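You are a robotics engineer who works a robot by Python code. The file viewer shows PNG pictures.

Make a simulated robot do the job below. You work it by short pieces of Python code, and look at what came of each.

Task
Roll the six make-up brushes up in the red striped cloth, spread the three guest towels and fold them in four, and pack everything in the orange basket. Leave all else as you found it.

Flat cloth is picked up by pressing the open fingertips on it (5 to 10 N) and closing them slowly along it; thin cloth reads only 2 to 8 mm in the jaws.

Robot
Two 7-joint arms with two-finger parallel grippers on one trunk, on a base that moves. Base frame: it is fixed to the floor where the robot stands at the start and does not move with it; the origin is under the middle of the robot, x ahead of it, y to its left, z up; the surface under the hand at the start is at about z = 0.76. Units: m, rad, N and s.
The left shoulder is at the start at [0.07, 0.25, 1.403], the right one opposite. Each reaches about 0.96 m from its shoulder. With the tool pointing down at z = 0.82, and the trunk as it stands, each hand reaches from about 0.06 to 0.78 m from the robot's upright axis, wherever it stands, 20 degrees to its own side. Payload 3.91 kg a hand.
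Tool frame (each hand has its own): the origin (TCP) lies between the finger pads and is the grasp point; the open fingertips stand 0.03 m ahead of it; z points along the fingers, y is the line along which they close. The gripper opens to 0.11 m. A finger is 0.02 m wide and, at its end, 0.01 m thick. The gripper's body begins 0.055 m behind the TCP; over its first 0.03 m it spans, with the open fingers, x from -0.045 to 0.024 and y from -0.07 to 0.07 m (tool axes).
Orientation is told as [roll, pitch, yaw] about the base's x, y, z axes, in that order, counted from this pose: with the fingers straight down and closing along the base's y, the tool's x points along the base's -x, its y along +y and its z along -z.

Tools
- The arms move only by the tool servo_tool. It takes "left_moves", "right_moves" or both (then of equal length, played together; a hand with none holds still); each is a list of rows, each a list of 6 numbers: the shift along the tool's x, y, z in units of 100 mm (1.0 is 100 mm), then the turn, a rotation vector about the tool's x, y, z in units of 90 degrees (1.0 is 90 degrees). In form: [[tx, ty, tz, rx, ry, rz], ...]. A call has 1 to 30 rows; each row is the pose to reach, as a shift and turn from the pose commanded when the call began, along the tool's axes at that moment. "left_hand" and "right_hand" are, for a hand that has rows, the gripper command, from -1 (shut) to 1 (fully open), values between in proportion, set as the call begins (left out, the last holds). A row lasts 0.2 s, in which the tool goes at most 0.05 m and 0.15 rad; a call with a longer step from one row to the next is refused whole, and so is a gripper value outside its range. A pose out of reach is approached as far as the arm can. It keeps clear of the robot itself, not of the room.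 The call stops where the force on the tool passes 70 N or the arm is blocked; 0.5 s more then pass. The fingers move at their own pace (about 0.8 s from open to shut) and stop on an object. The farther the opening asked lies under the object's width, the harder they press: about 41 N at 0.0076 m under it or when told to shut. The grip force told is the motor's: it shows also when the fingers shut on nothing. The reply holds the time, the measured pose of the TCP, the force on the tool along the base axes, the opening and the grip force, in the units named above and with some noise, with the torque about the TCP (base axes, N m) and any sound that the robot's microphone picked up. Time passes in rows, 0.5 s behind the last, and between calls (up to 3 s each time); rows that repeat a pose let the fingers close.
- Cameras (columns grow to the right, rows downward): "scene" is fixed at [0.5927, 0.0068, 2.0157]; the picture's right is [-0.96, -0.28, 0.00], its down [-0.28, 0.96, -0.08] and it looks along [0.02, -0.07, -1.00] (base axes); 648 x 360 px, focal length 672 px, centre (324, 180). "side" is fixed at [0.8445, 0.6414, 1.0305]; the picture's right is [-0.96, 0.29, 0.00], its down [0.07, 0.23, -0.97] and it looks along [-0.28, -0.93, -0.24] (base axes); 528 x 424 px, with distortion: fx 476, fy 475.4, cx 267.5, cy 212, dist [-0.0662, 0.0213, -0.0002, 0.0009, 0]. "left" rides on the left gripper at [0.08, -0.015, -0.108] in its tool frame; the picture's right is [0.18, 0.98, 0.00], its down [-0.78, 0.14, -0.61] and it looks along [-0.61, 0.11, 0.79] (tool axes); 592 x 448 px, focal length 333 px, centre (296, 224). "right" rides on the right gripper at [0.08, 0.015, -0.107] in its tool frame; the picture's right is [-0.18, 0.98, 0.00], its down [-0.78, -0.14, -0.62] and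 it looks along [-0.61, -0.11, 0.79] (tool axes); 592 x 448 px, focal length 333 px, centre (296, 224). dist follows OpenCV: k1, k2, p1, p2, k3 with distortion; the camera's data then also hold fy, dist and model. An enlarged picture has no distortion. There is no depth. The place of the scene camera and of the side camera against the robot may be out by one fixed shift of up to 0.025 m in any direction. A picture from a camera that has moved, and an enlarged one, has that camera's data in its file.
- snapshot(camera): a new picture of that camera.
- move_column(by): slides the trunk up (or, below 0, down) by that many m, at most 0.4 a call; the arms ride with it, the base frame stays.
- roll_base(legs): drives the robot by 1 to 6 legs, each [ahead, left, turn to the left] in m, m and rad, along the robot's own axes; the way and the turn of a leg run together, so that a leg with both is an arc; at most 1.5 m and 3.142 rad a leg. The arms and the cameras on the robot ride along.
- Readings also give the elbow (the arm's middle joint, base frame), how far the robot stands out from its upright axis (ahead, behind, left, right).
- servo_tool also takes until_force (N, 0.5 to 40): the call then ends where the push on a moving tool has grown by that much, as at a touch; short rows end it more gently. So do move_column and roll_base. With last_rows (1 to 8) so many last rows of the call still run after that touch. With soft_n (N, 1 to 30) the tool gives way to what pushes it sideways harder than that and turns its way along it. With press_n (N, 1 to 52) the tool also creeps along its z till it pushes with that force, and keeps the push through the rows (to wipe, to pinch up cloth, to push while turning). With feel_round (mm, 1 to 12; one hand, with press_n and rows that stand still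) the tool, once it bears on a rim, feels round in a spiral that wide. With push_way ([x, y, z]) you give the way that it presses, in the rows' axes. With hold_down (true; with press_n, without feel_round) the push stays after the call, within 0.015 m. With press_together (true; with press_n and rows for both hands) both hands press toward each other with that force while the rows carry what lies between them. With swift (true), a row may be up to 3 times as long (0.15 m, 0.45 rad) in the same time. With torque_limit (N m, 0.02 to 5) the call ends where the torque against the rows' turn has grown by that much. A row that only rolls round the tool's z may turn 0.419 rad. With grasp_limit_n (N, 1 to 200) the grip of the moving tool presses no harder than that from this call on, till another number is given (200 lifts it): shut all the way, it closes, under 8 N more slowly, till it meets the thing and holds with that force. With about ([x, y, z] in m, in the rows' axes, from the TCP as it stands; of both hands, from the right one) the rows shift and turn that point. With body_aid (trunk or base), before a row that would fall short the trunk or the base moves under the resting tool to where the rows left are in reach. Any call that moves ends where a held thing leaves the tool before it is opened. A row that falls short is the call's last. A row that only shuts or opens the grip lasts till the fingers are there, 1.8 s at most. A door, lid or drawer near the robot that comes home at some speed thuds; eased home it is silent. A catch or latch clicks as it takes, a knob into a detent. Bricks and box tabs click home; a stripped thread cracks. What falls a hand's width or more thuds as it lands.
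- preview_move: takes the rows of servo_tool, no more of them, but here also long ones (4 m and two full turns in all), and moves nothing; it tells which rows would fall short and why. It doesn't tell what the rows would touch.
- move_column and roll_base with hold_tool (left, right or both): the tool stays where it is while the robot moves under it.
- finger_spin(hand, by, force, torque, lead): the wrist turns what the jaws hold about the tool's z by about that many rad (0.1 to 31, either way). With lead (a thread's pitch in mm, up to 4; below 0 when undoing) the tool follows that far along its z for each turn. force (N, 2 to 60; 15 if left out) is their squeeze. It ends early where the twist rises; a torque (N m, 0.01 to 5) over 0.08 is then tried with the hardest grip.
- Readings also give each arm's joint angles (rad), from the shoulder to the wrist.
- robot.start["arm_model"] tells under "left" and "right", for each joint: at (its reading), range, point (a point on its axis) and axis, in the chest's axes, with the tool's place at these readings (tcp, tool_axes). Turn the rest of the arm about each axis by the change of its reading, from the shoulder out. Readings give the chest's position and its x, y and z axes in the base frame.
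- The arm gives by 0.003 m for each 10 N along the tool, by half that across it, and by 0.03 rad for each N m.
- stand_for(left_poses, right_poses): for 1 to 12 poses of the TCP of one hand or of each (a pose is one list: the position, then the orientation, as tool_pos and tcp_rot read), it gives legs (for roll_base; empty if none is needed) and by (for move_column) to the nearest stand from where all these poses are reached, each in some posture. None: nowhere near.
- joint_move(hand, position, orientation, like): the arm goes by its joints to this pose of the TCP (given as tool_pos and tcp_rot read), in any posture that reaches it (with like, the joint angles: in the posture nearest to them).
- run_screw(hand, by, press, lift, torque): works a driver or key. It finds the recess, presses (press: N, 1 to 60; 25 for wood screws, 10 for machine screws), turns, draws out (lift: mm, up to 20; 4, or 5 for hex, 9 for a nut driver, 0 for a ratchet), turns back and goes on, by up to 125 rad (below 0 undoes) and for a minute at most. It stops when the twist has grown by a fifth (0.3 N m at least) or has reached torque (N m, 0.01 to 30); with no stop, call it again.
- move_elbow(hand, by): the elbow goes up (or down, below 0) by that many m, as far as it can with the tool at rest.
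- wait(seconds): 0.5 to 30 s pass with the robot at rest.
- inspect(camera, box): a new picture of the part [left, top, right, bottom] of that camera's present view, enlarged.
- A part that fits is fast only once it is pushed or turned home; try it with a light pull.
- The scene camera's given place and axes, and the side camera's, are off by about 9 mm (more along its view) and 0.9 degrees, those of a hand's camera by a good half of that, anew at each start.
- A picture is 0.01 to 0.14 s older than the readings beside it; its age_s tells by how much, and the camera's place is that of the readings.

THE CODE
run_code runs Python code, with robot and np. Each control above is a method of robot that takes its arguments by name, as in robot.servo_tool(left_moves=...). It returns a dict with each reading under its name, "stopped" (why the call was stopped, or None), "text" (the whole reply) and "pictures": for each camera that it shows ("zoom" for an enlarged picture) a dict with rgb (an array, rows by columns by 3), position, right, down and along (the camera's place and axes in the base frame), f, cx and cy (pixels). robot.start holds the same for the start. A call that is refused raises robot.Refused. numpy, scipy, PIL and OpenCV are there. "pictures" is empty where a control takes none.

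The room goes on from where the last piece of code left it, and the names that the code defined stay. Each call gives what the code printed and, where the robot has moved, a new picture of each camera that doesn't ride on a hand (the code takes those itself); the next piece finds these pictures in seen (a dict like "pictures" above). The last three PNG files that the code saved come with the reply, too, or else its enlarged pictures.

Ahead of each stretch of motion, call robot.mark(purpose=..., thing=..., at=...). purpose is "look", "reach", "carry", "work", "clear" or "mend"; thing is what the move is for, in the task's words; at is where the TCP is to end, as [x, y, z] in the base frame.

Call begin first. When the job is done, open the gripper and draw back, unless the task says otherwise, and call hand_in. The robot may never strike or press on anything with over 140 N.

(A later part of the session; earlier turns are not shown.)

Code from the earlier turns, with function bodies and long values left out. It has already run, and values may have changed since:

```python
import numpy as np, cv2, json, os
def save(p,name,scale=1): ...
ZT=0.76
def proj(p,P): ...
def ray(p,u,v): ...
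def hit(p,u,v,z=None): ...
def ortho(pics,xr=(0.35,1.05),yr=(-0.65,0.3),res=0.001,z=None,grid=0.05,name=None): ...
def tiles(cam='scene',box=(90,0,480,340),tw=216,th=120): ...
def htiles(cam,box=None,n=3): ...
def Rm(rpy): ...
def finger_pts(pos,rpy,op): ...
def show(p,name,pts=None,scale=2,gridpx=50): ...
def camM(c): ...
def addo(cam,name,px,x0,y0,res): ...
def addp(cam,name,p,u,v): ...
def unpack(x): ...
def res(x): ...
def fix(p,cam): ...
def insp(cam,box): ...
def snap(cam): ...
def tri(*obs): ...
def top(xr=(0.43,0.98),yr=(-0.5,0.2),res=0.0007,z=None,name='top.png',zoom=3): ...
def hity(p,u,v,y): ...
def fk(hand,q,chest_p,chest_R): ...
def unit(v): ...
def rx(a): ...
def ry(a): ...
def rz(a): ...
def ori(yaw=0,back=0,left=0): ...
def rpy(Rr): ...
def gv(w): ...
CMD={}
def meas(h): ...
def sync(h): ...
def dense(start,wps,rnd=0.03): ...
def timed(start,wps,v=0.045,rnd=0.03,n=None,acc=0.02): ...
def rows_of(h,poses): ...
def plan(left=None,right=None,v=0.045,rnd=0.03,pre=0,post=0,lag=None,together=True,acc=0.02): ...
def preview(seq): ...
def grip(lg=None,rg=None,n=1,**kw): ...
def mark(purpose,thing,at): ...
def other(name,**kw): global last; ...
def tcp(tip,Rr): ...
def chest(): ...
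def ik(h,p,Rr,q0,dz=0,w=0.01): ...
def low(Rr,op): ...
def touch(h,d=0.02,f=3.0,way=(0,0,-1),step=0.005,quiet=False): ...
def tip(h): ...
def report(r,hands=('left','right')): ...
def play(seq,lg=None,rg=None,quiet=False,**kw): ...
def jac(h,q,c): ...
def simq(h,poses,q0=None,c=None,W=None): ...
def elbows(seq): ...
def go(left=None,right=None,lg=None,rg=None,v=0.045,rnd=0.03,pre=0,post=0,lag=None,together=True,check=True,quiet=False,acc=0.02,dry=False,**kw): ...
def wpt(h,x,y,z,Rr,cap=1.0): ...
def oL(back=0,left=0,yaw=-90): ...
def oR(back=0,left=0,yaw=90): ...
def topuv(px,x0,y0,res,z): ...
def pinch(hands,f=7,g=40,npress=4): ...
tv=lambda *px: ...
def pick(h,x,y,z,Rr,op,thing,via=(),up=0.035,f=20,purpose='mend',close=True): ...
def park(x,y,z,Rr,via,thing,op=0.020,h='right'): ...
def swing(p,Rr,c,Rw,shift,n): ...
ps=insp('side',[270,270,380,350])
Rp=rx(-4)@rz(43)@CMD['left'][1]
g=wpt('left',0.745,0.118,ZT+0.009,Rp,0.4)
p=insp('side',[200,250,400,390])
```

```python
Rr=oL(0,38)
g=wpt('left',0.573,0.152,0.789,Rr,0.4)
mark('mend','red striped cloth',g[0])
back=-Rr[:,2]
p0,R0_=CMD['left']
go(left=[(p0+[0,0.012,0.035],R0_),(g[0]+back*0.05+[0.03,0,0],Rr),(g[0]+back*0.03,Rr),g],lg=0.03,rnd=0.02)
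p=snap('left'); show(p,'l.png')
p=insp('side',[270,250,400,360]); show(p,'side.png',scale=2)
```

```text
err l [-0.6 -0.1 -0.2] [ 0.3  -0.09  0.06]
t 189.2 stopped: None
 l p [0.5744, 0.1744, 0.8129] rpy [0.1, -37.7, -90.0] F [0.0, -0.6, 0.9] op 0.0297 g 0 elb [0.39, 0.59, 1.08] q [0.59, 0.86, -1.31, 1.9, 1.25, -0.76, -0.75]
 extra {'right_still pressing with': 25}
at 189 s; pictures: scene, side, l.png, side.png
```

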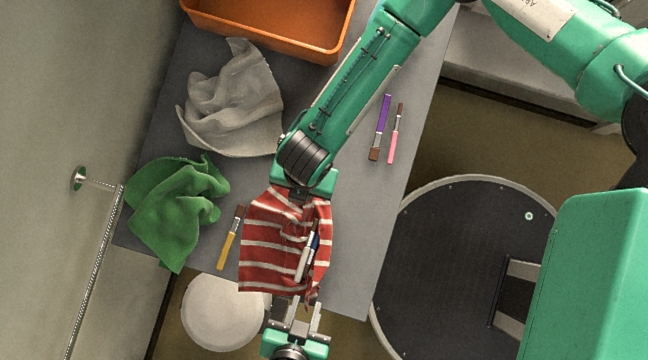

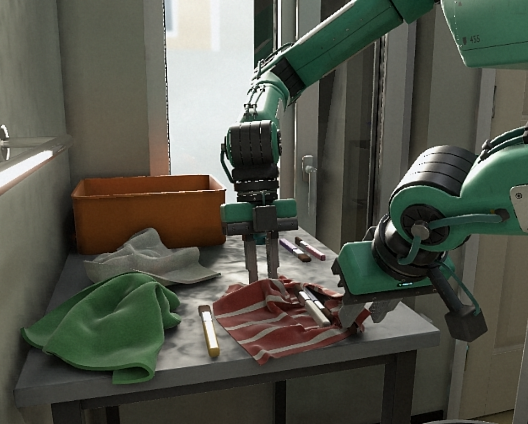

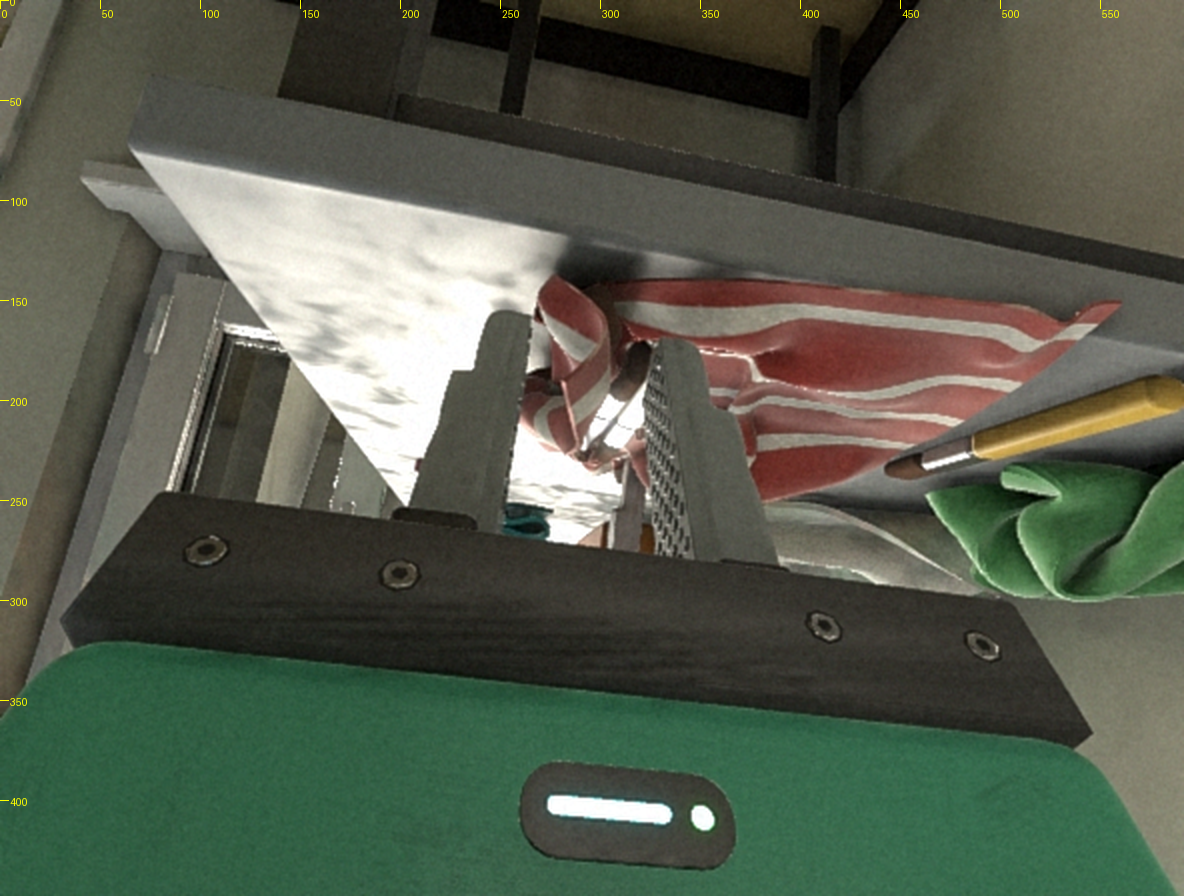

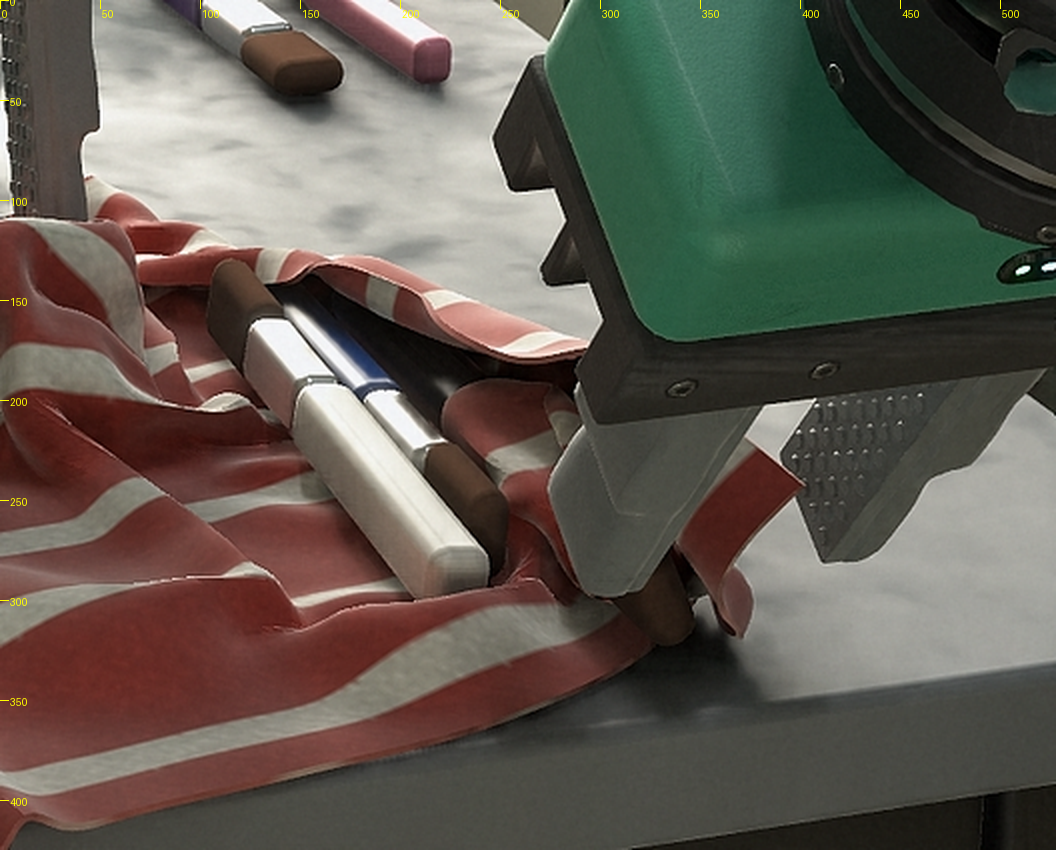

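```python
mark('mend','red striped cloth',wpt('left',0.487,0.140,0.772,oL(15,20))[0])
W=[wpt('left',0.54,0.15,0.80,oL(8,30)),wpt('left',0.487,0.140,0.772,oL(15,20),0.6)]
go(left=W,dry=True)
grip(lg=0,grasp_limit_n=200)
go(left=W)
top((0.44,0.76),(-0.12,0.20),0.0004,0.768,name='top.png',zoom=6)
p=insp('side',[230,250,430,390]); show(p,'side.png',scale=2)
```

```text
6 every row is in reach {'left': {'ymin': np.float64(0.571), 'ymax': np.float64(0.595), 'zmin': np.float64(1.025), 'end': array([0.34, 0.57, 1.02]), 'q': array([ 0.35,  0.78, -1.34,  2.17,  0.31, -1.08, -0.13]), 'margin': array([1.5 , 1.19, 1.22, 0.35, 1.69, 0.92, 2.32])}}
  err l [ 0.5  0.3 -0.4] [ 0.18 -0.09  0.06]
t 189.8 stopped: None
 l p [0.5749, 0.1747, 0.8125] rpy [0.1, -37.8, -90.0] F [-0.1, -0.7, 0.7] op 0.0017 g 41 elb [0.39, 0.59, 1.08] q [0.59, 0.86, -1.31, 1.9, 1.26, -0.76, -0.75]
 extra {'left_mean force': [-0.09, -0.68, 0.7], 'right_mean force': [-0.96, 5.7, 27.47], 'right_still pressing with': 25}
  err l [ 0.7 -1.4  0.4] [ 0.29 -0.23  0.01]
t 191.6 stopped: None
 l p [0.4819, 0.1525, 0.8001] rpy [15.2, -19.7, -90.1] F [1.8, -2.2, 0.3] op 0.0017 g 41 elb [0.34, 0.57, 1.02] q [0.35, 0.78, -1.35, 2.17, 0.3, -1.09, -0.13]
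 extra {'right_still pressing with': 25}
at 192 s; pictures: scene, side, top.png, side.png
```

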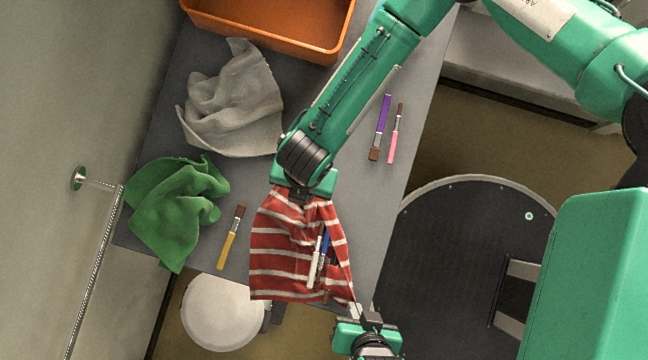

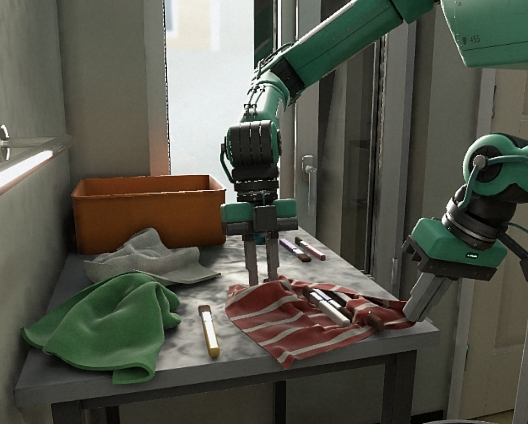

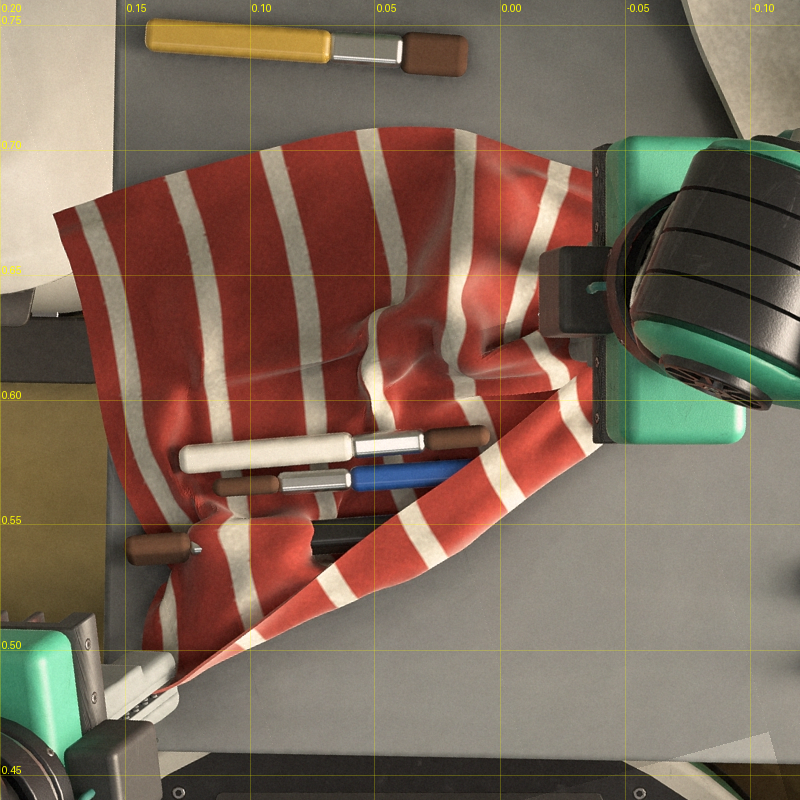

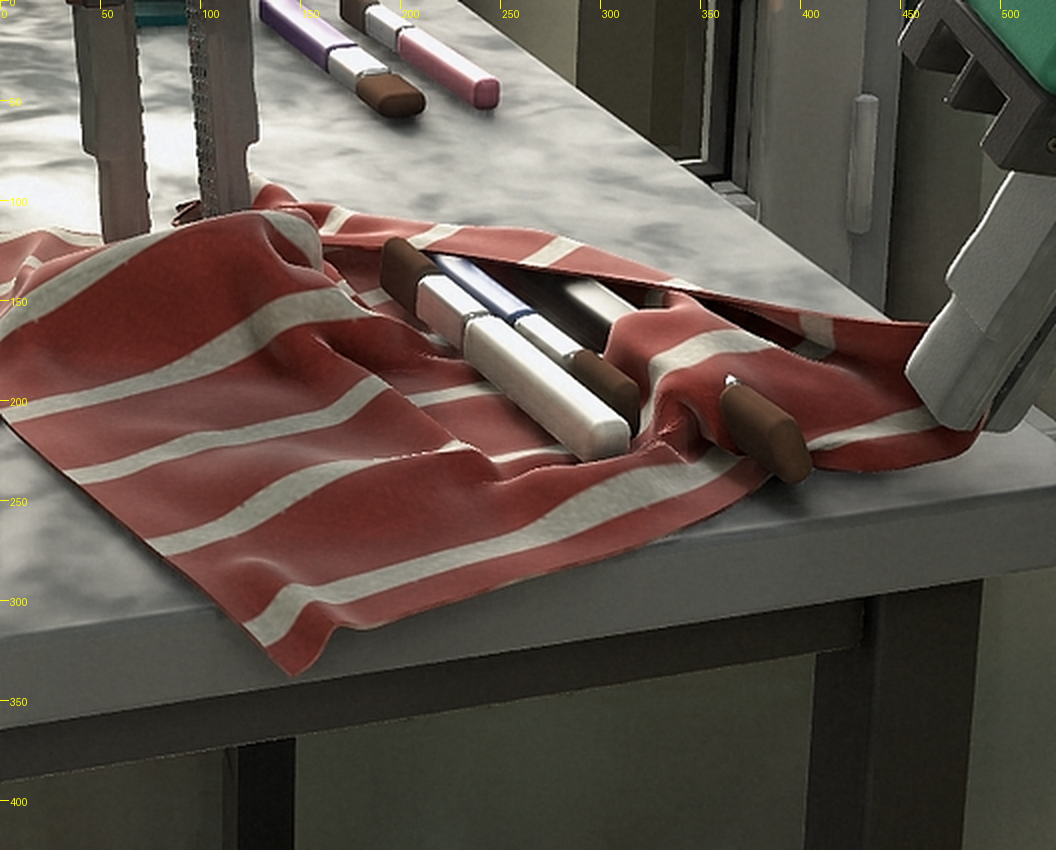

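```python
sync('right')
print(CMD['right'][0],rpy(CMD['right'][1]))
RR=oR(0,-12,94)
gR=wpt('right',0.576,0.052,0.815,RR); RL=oL(0,35); gL=wpt('left',0.535,0.160,0.805,RL)
mark('mend','white and blue make-up brushes',gR[0])
pr,Rr_=CMD['right']; pl,Rl_=CMD['left']
kw=dict(right=[(pr+[0.003,0,0.05],Rr_),gR],left=[(pl+[0.003,0.012,0.03],Rl_),gL],lg=0.026,rg=0.025,pre=1,rnd=0.02)
go(dry=True,**kw)
go(**kw)
top((0.44,0.76),(-0.12,0.20),0.0004,0.768,name='top.png',zoom=6)
p=snap('right'); show(p,'r.png')
p=snap('left'); show(p,'l.png')
```

```text
[ 0.6366 -0.0457  0.7921] [ 0.011 -0.222  1.567]
7 every row is in reach {'left': {'ymin': np.float64(0.569), 'ymax': np.float64(0.607), 'zmin': np.float64(1.025), 'end': array([0.37, 0.61, 1.09]), 'q': array([ 0.57,  0.92, -1.33,  2.03,  1.13, -0.8 , -0.61]), 'margin': array([1.51, 1.18, 1.22, 0.3 , 1.73, 0.91, 2.39])}, 'right': {'ymin': np.float64(-0.417), 'ymax': np.float64(-0.358), 'zmin': np.float64(1.077), 'end': array([ 0.52, -0.36,  1.08]), 'q': array([ 0.91,  0.46, -1.58,  1.88,  0.94, -1.27, -0.19]), 'margin': array([2.03, 0.86, 0.99, 0.63, 1.78, 0.74, 2.58])}}
  err l [-0.8 -0.3  0.3] [ 0.57 -0.09  0.17]
  err r [ -2.1  -3.5 -13.6] [-0.66 -0.28  0.34]
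t 194.4 stopped: None
 l p [0.5362, 0.1809, 0.8304] rpy [0.1, -34.4, -89.9] F [0.1, -0.8, 0.5] op 0.0258 g 0 elb [0.37, 0.61, 1.09] q [0.58, 0.92, -1.34, 2.05, 1.1, -0.8, -0.58]
 r p [0.5729, 0.0413, 0.8307] rpy [-1.1, -11.3, 94.5] F [-0.6, -0.5, 0.2] op 0.0246 g 0 elb [0.51, -0.36, 1.07] q [0.88, 0.46, -1.58, 1.88, 0.9, -1.27, -0.19]
at 194 s; pictures: scene, side, top.png, r.png, l.png
```

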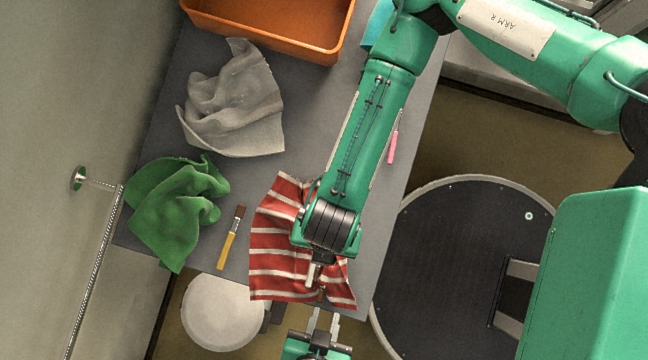

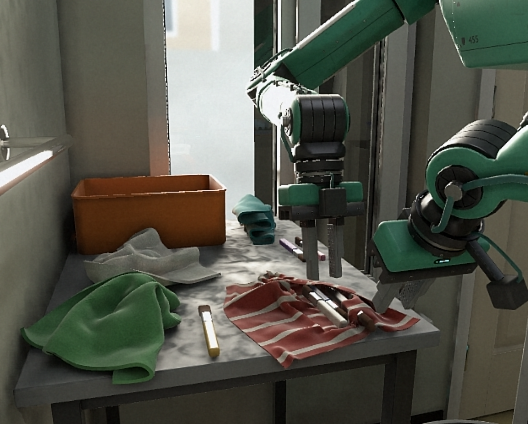

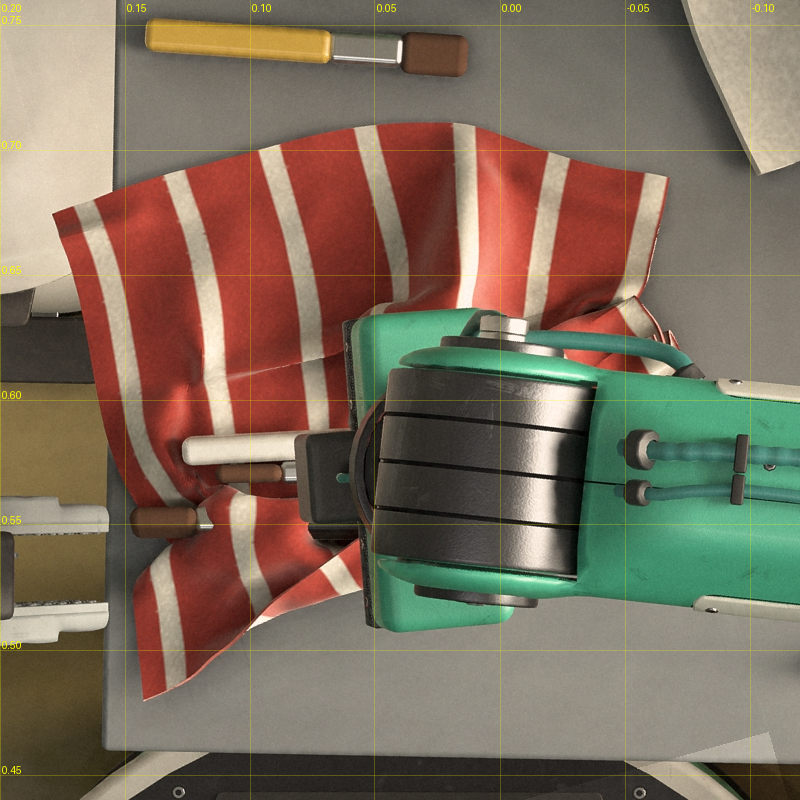

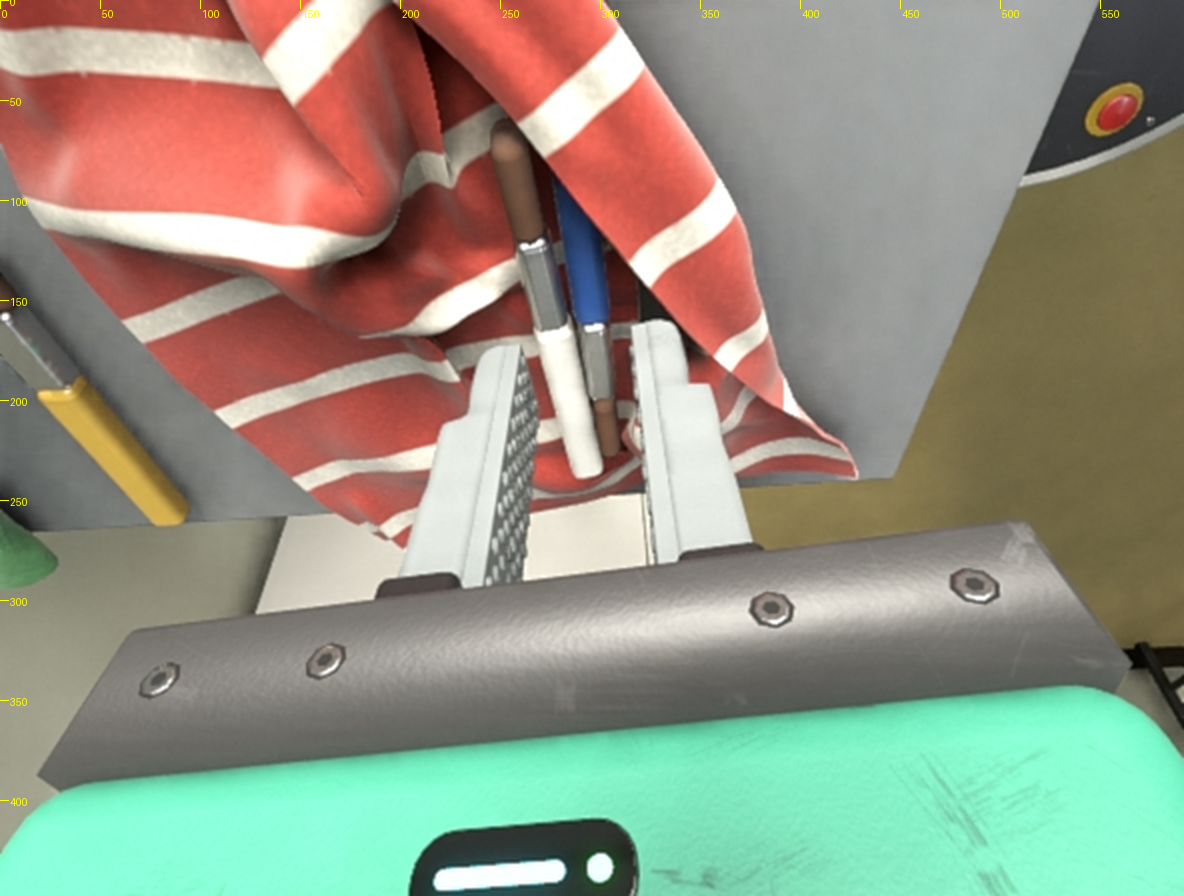

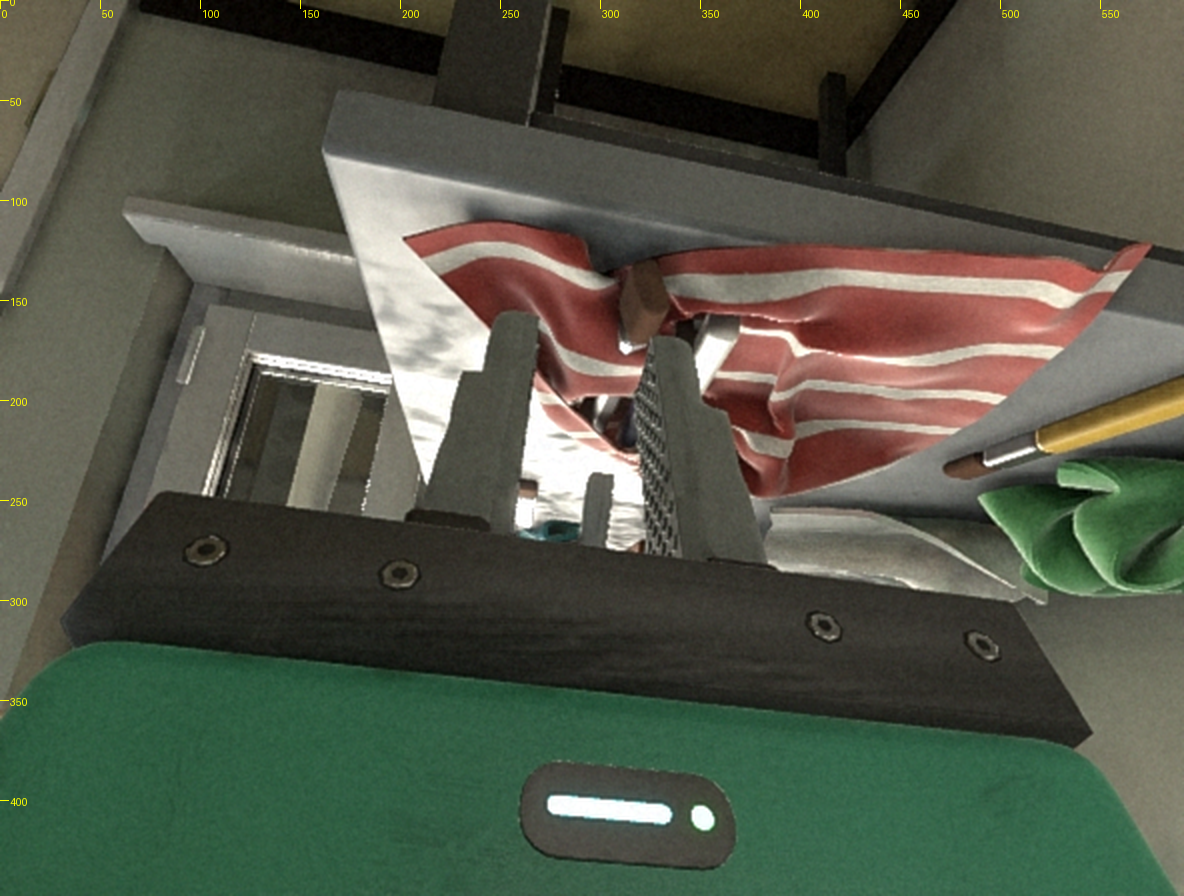

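```python
sync('right')
p=insp('right',[200,40,400,260])
ortho([p],(0.52,0.62),(-0.03,0.15),0.0002,z=0.773,grid=0.01,name='o.png')
print(tip('right'))
```

```text
[0.57300957 0.04719737 0.80128556]
at 194 s; pictures: o.png
```

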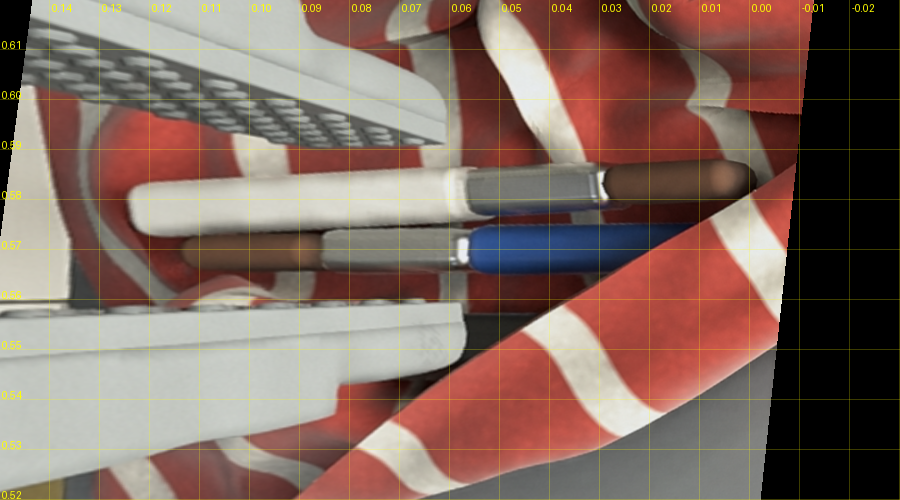

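```python
RR=oR(0,-10,91.5)
g=wpt('right',0.577,0.058,0.7665,RR,0.3)
mark('mend','white and blue make-up brushes',g[0])
r=go(right=[(g[0]+[0,-0.003,0.02],RR),g],rnd=0.01,until_force=5)
print(tip('right'))
if not r['stopped']:
    grip(rg=0,grasp_limit_n=25)
p=snap('right'); show(p,'r.png')
p=insp('side',[270,250,400,360]); show(p,'side.png',scale=2)
```

```text
err r [ 0.4 -1.  11. ] [ 0.03 -0.13  0.07]
t 196.3 stopped: stopped in row 3 (right hand): the force on the tool changed by as much as was asked; the commanded pose now lies on the row's line, as far along as the tool got
 r p [0.5764, 0.0508, 0.807] rpy [-0.4, -10.0, 91.6] F [0.0, -0.7, 1.9] op 0.0246 g 0 elb [0.51, -0.34, 1.06] q [0.86, 0.42, -1.6, 1.81, 0.88, -1.26, -0.15]
[0.57646262 0.05602696 0.77745893]
at 197 s; pictures: scene, side, r.png, side.png
```

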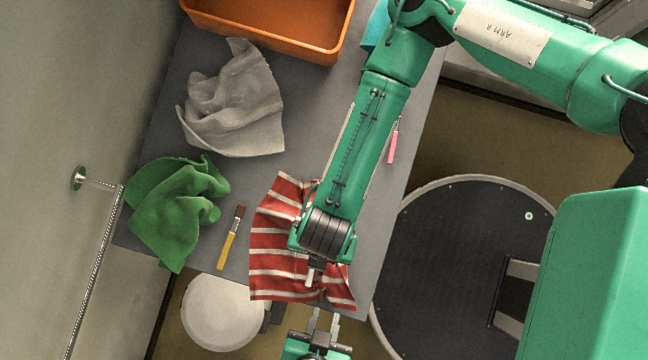

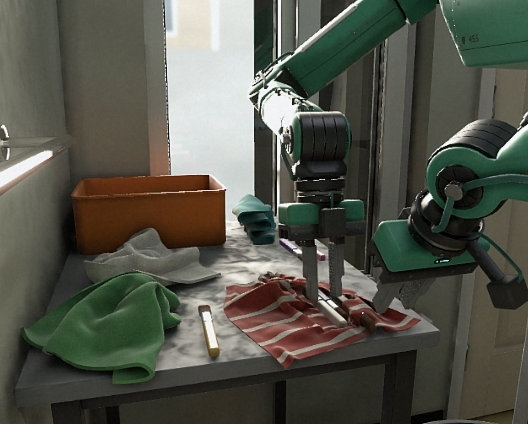

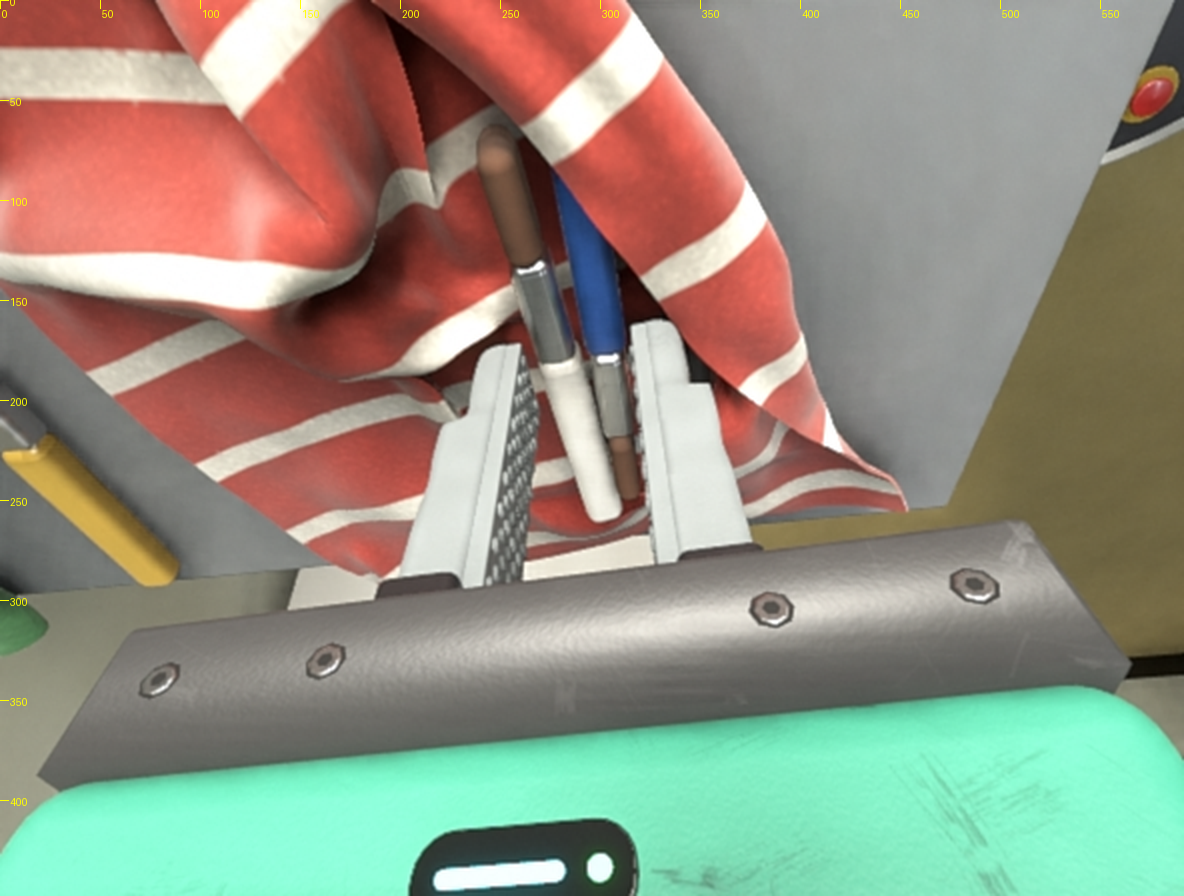

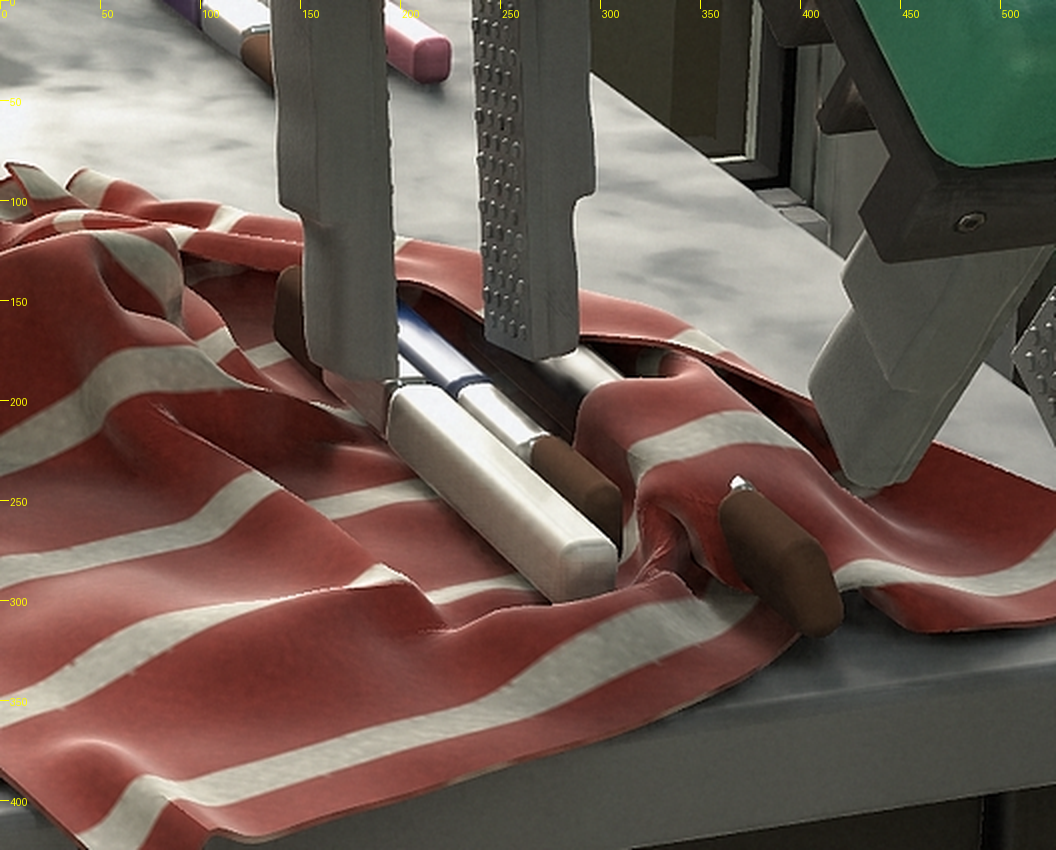

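```python
RL=oL(0,38)
g=wpt('left',0.551,0.137,0.7725,RL,0.4)
mark('mend','black make-up brush',g[0])
go(left=[(g[0]-RL[:,2]*0.022,RL),g],right=[(CMD['right'][0]+[0,0,0.003],CMD['right'][1])],lg=0.022,rnd=0.012)
grip(lg=0,grasp_limit_n=200)
p=snap('left'); show(p,'l.png')
p=insp('side',[270,250,400,360]); show(p,'side.png',scale=2)
```

```text
err l [0.2 1.2 0.7] [0.81 0.09 0.15]
  err r [-0.3 -0.5 -0.7] [ 0.12 -0.11 -0.02]
t 198.1 stopped: None
 l p [0.5532, 0.1607, 0.7973] rpy [-0.1, -37.2, -89.8] F [-0.1, -0.7, 0.7] op 0.0218 g 0 elb [0.38, 0.58, 1.07] q [0.56, 0.84, -1.35, 1.92, 1.16, -0.73, -0.68]
 r p [0.5761, 0.0503, 0.8093] rpy [-0.5, -10.1, 91.6] F [-0.5, 0.0, 0.2] op 0.0246 g 0 elb [0.51, -0.35, 1.06] q [0.86, 0.42, -1.6, 1.82, 0.88, -1.26, -0.15]
  err l [ 0.6 -0.7  0.1] [0.81 0.18 0.08]
t 198.7 stopped: None
 l p [0.5538, 0.16, 0.7974] rpy [-0.2, -37.2, -89.8] F [-0.1, -0.5, 0.8] op 0.0076 g 41 elb [0.38, 0.58, 1.07] q [0.56, 0.84, -1.35, 1.92, 1.16, -0.73, -0.68]
 extra {'left_mean force': [-0.12, -0.62, 0.68], 'right_mean force': [-0.47, -0.2, 0.11]}
at 199 s; pictures: scene, side, l.png, side.png
```

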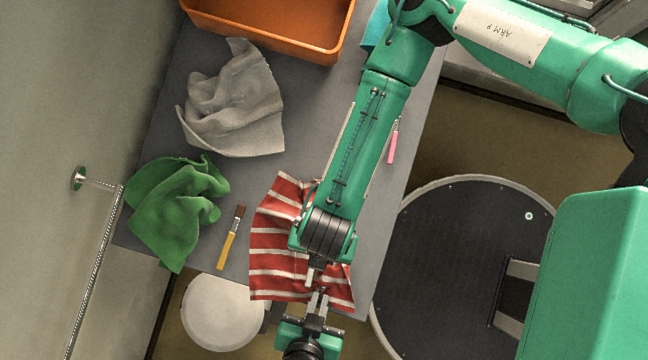

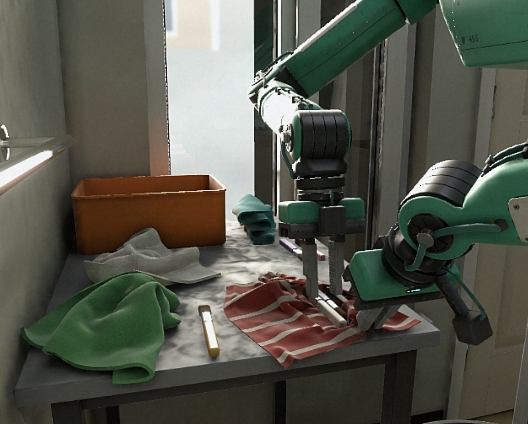

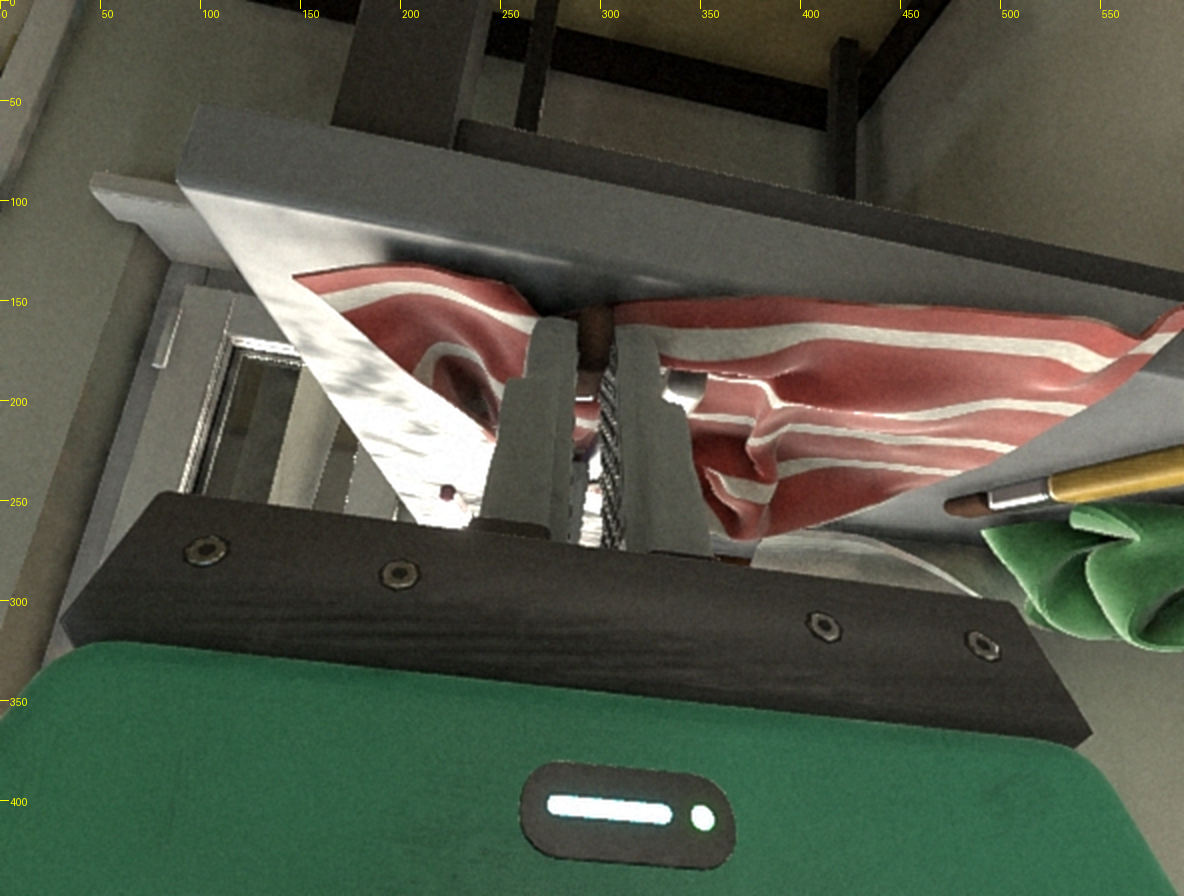

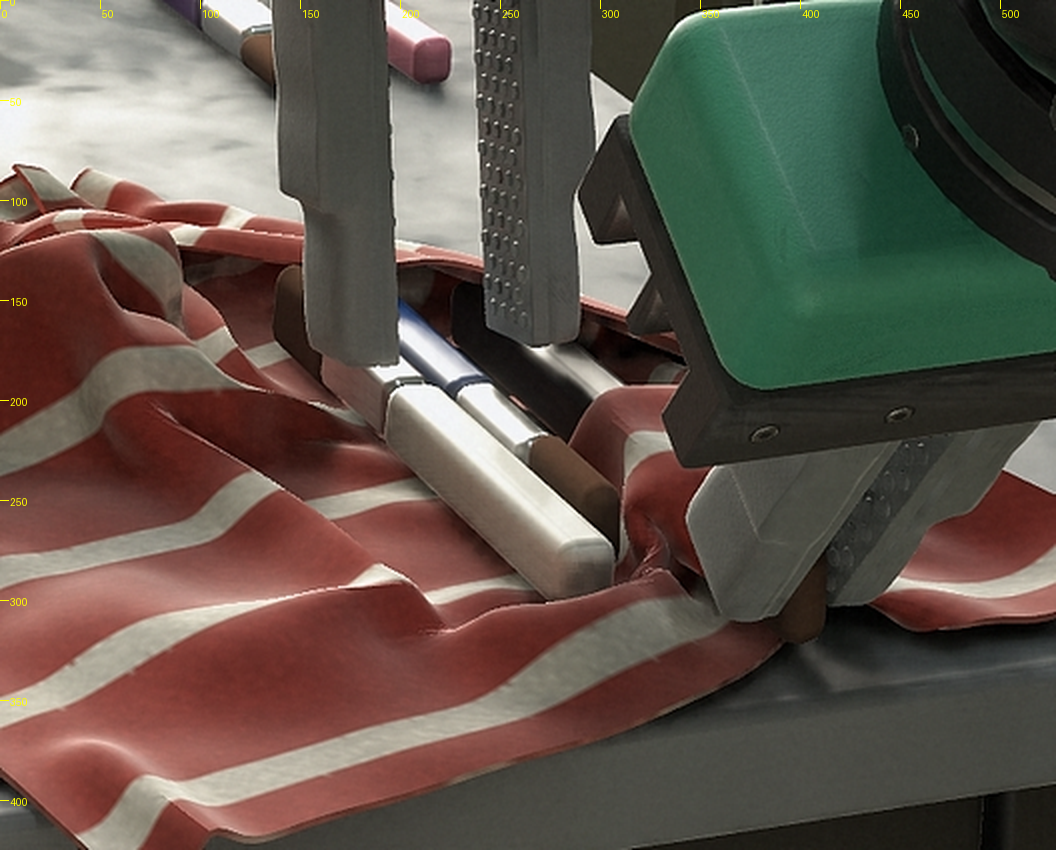

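```python
pl,Rl_=CMD['left']
RR=CMD['right'][1]
g=wpt('right',0.5765,0.058,0.7665,RR,0.3)
mark('mend','white and blue make-up brushes',g[0])
go(left=[(pl+[-0.008,0,0.001],rz(-2)@Rl_)],quiet=True)
r=go(right=[g],until_force=5)
print(tip('right'))
if not r['stopped']:
    grip(rg=0,grasp_limit_n=25)
p=snap('right'); show(p,'r.png')
p=insp('side',[270,250,400,360]); show(p,'side.png',scale=2)
```

```text
err r [ 0.8 -1.4  8. ] [ 0. -0. -0.]
t 200.7 stopped: stopped in row 2 (right hand): the force on the tool changed by as much as was asked; the commanded pose now lies on the row's line, as far along as the tool got
 r p [0.5762, 0.0504, 0.804] rpy [-0.4, -10.0, 91.6] F [-0.9, -0.1, 1.3] op 0.0246 g 1 elb [0.51, -0.34, 1.06] q [0.86, 0.42, -1.6, 1.8, 0.87, -1.25, -0.15]
[0.57626262 0.05562696 0.77445893]
at 201 s; pictures: scene, side, r.png, side.png
```

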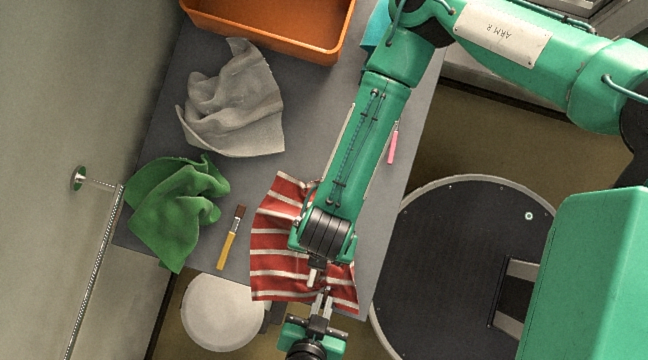

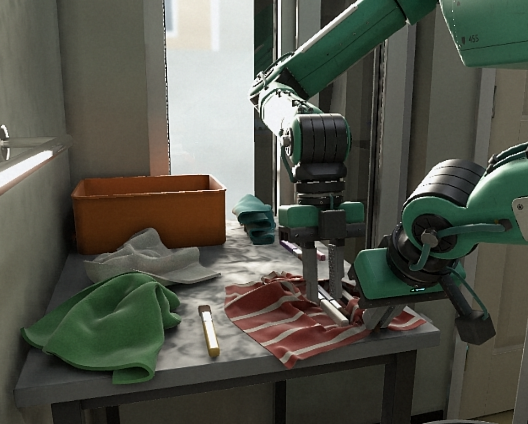

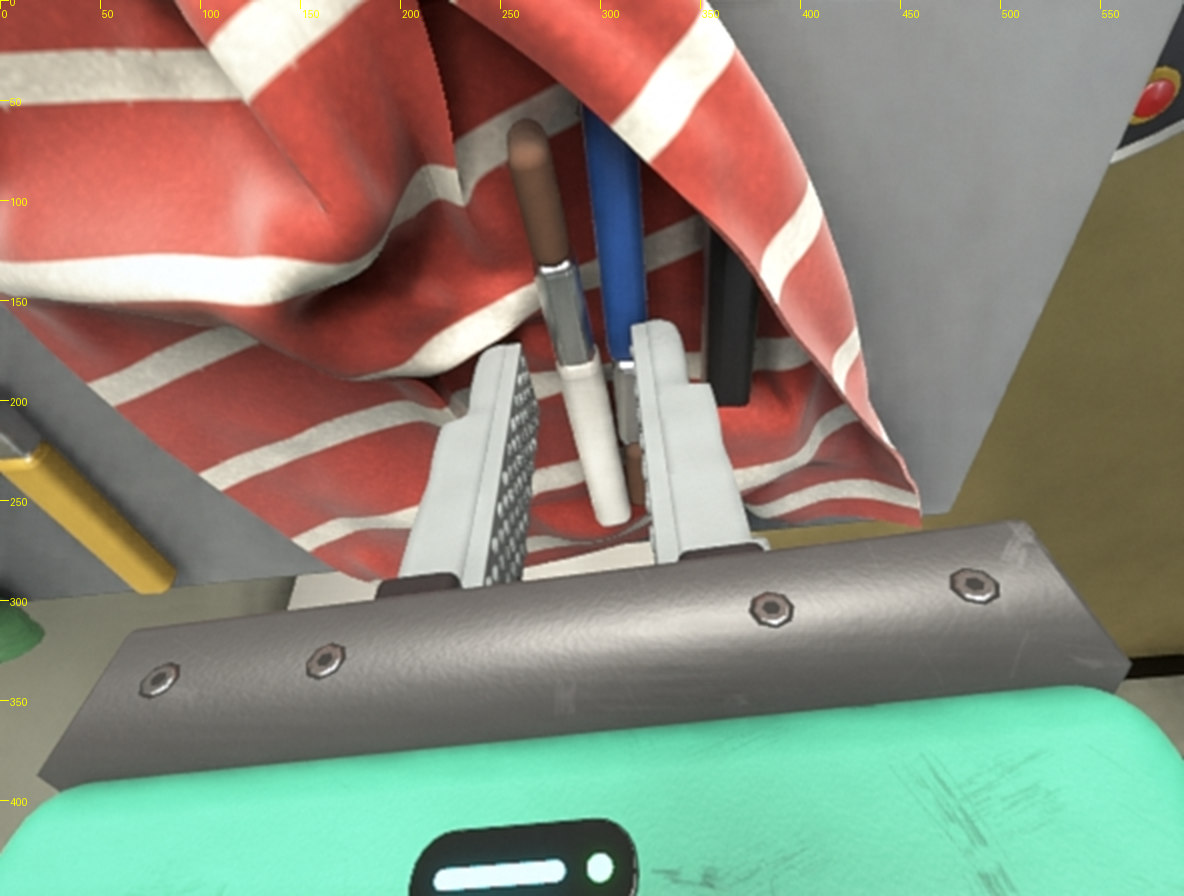

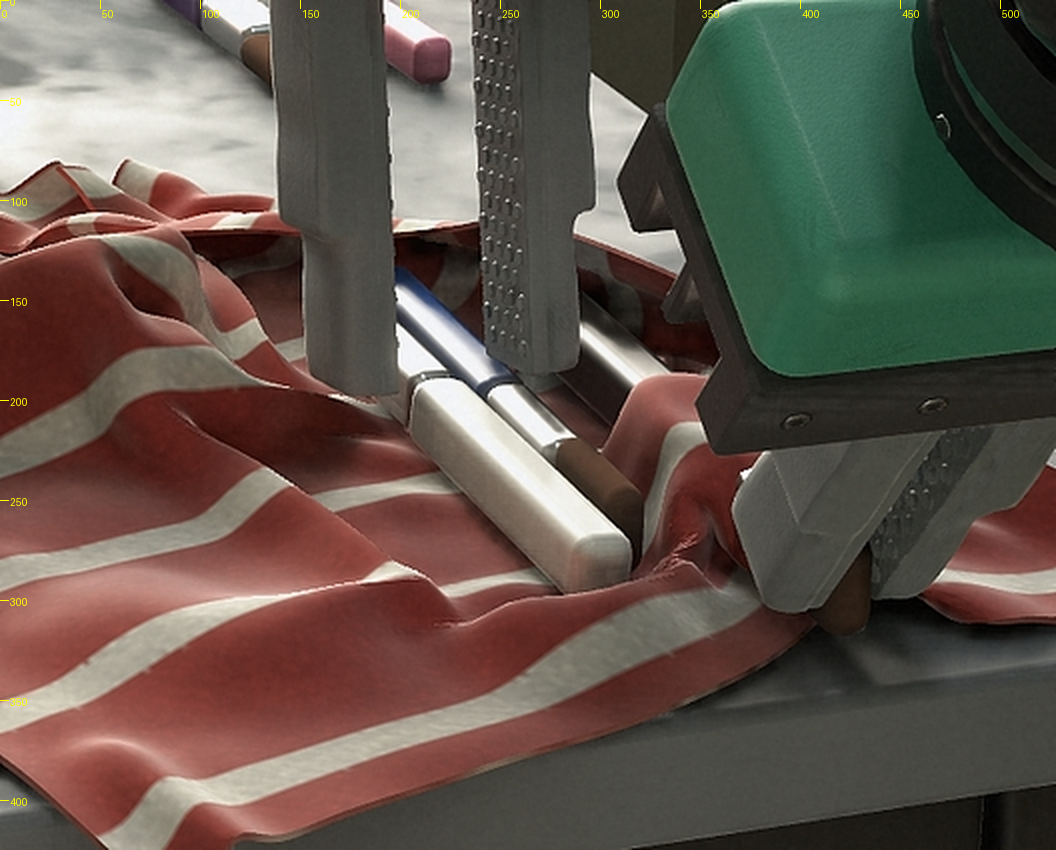

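```python
RR=CMD['right'][1]
g=wpt('right',0.5708,0.058,0.7665,RR,0.3)
r=go(right=[(np.array([g[0][0],g[0][1]-0.002,CMD['right'][0][2]+0.001]),RR),g],rnd=0.001,until_force=5)
print(tip('right'))
if not r['stopped']:
    grip(rg=0,grasp_limit_n=25)
p=snap('right'); show(p,'r.png')
p=insp('side',[270,250,400,360]); show(p,'side.png',scale=2)
```

```text
err r [-0.7 -1.4  7.8] [ 0.11  0.   -0.  ]
t 202.0 stopped: stopped in row 2 (right hand): the force on the tool changed by as much as was asked; the commanded pose now lies on the row's line, as far along as the tool got
 r p [0.569, 0.0504, 0.8038] rpy [-0.4, -10.1, 91.6] F [-0.3, 0.3, 1.4] op 0.0246 g 0 elb [0.51, -0.34, 1.05] q [0.85, 0.42, -1.6, 1.82, 0.86, -1.26, -0.14]
[0.56906096 0.05568601 0.77426943]
at 202 s; pictures: scene, side, r.png, side.png
```

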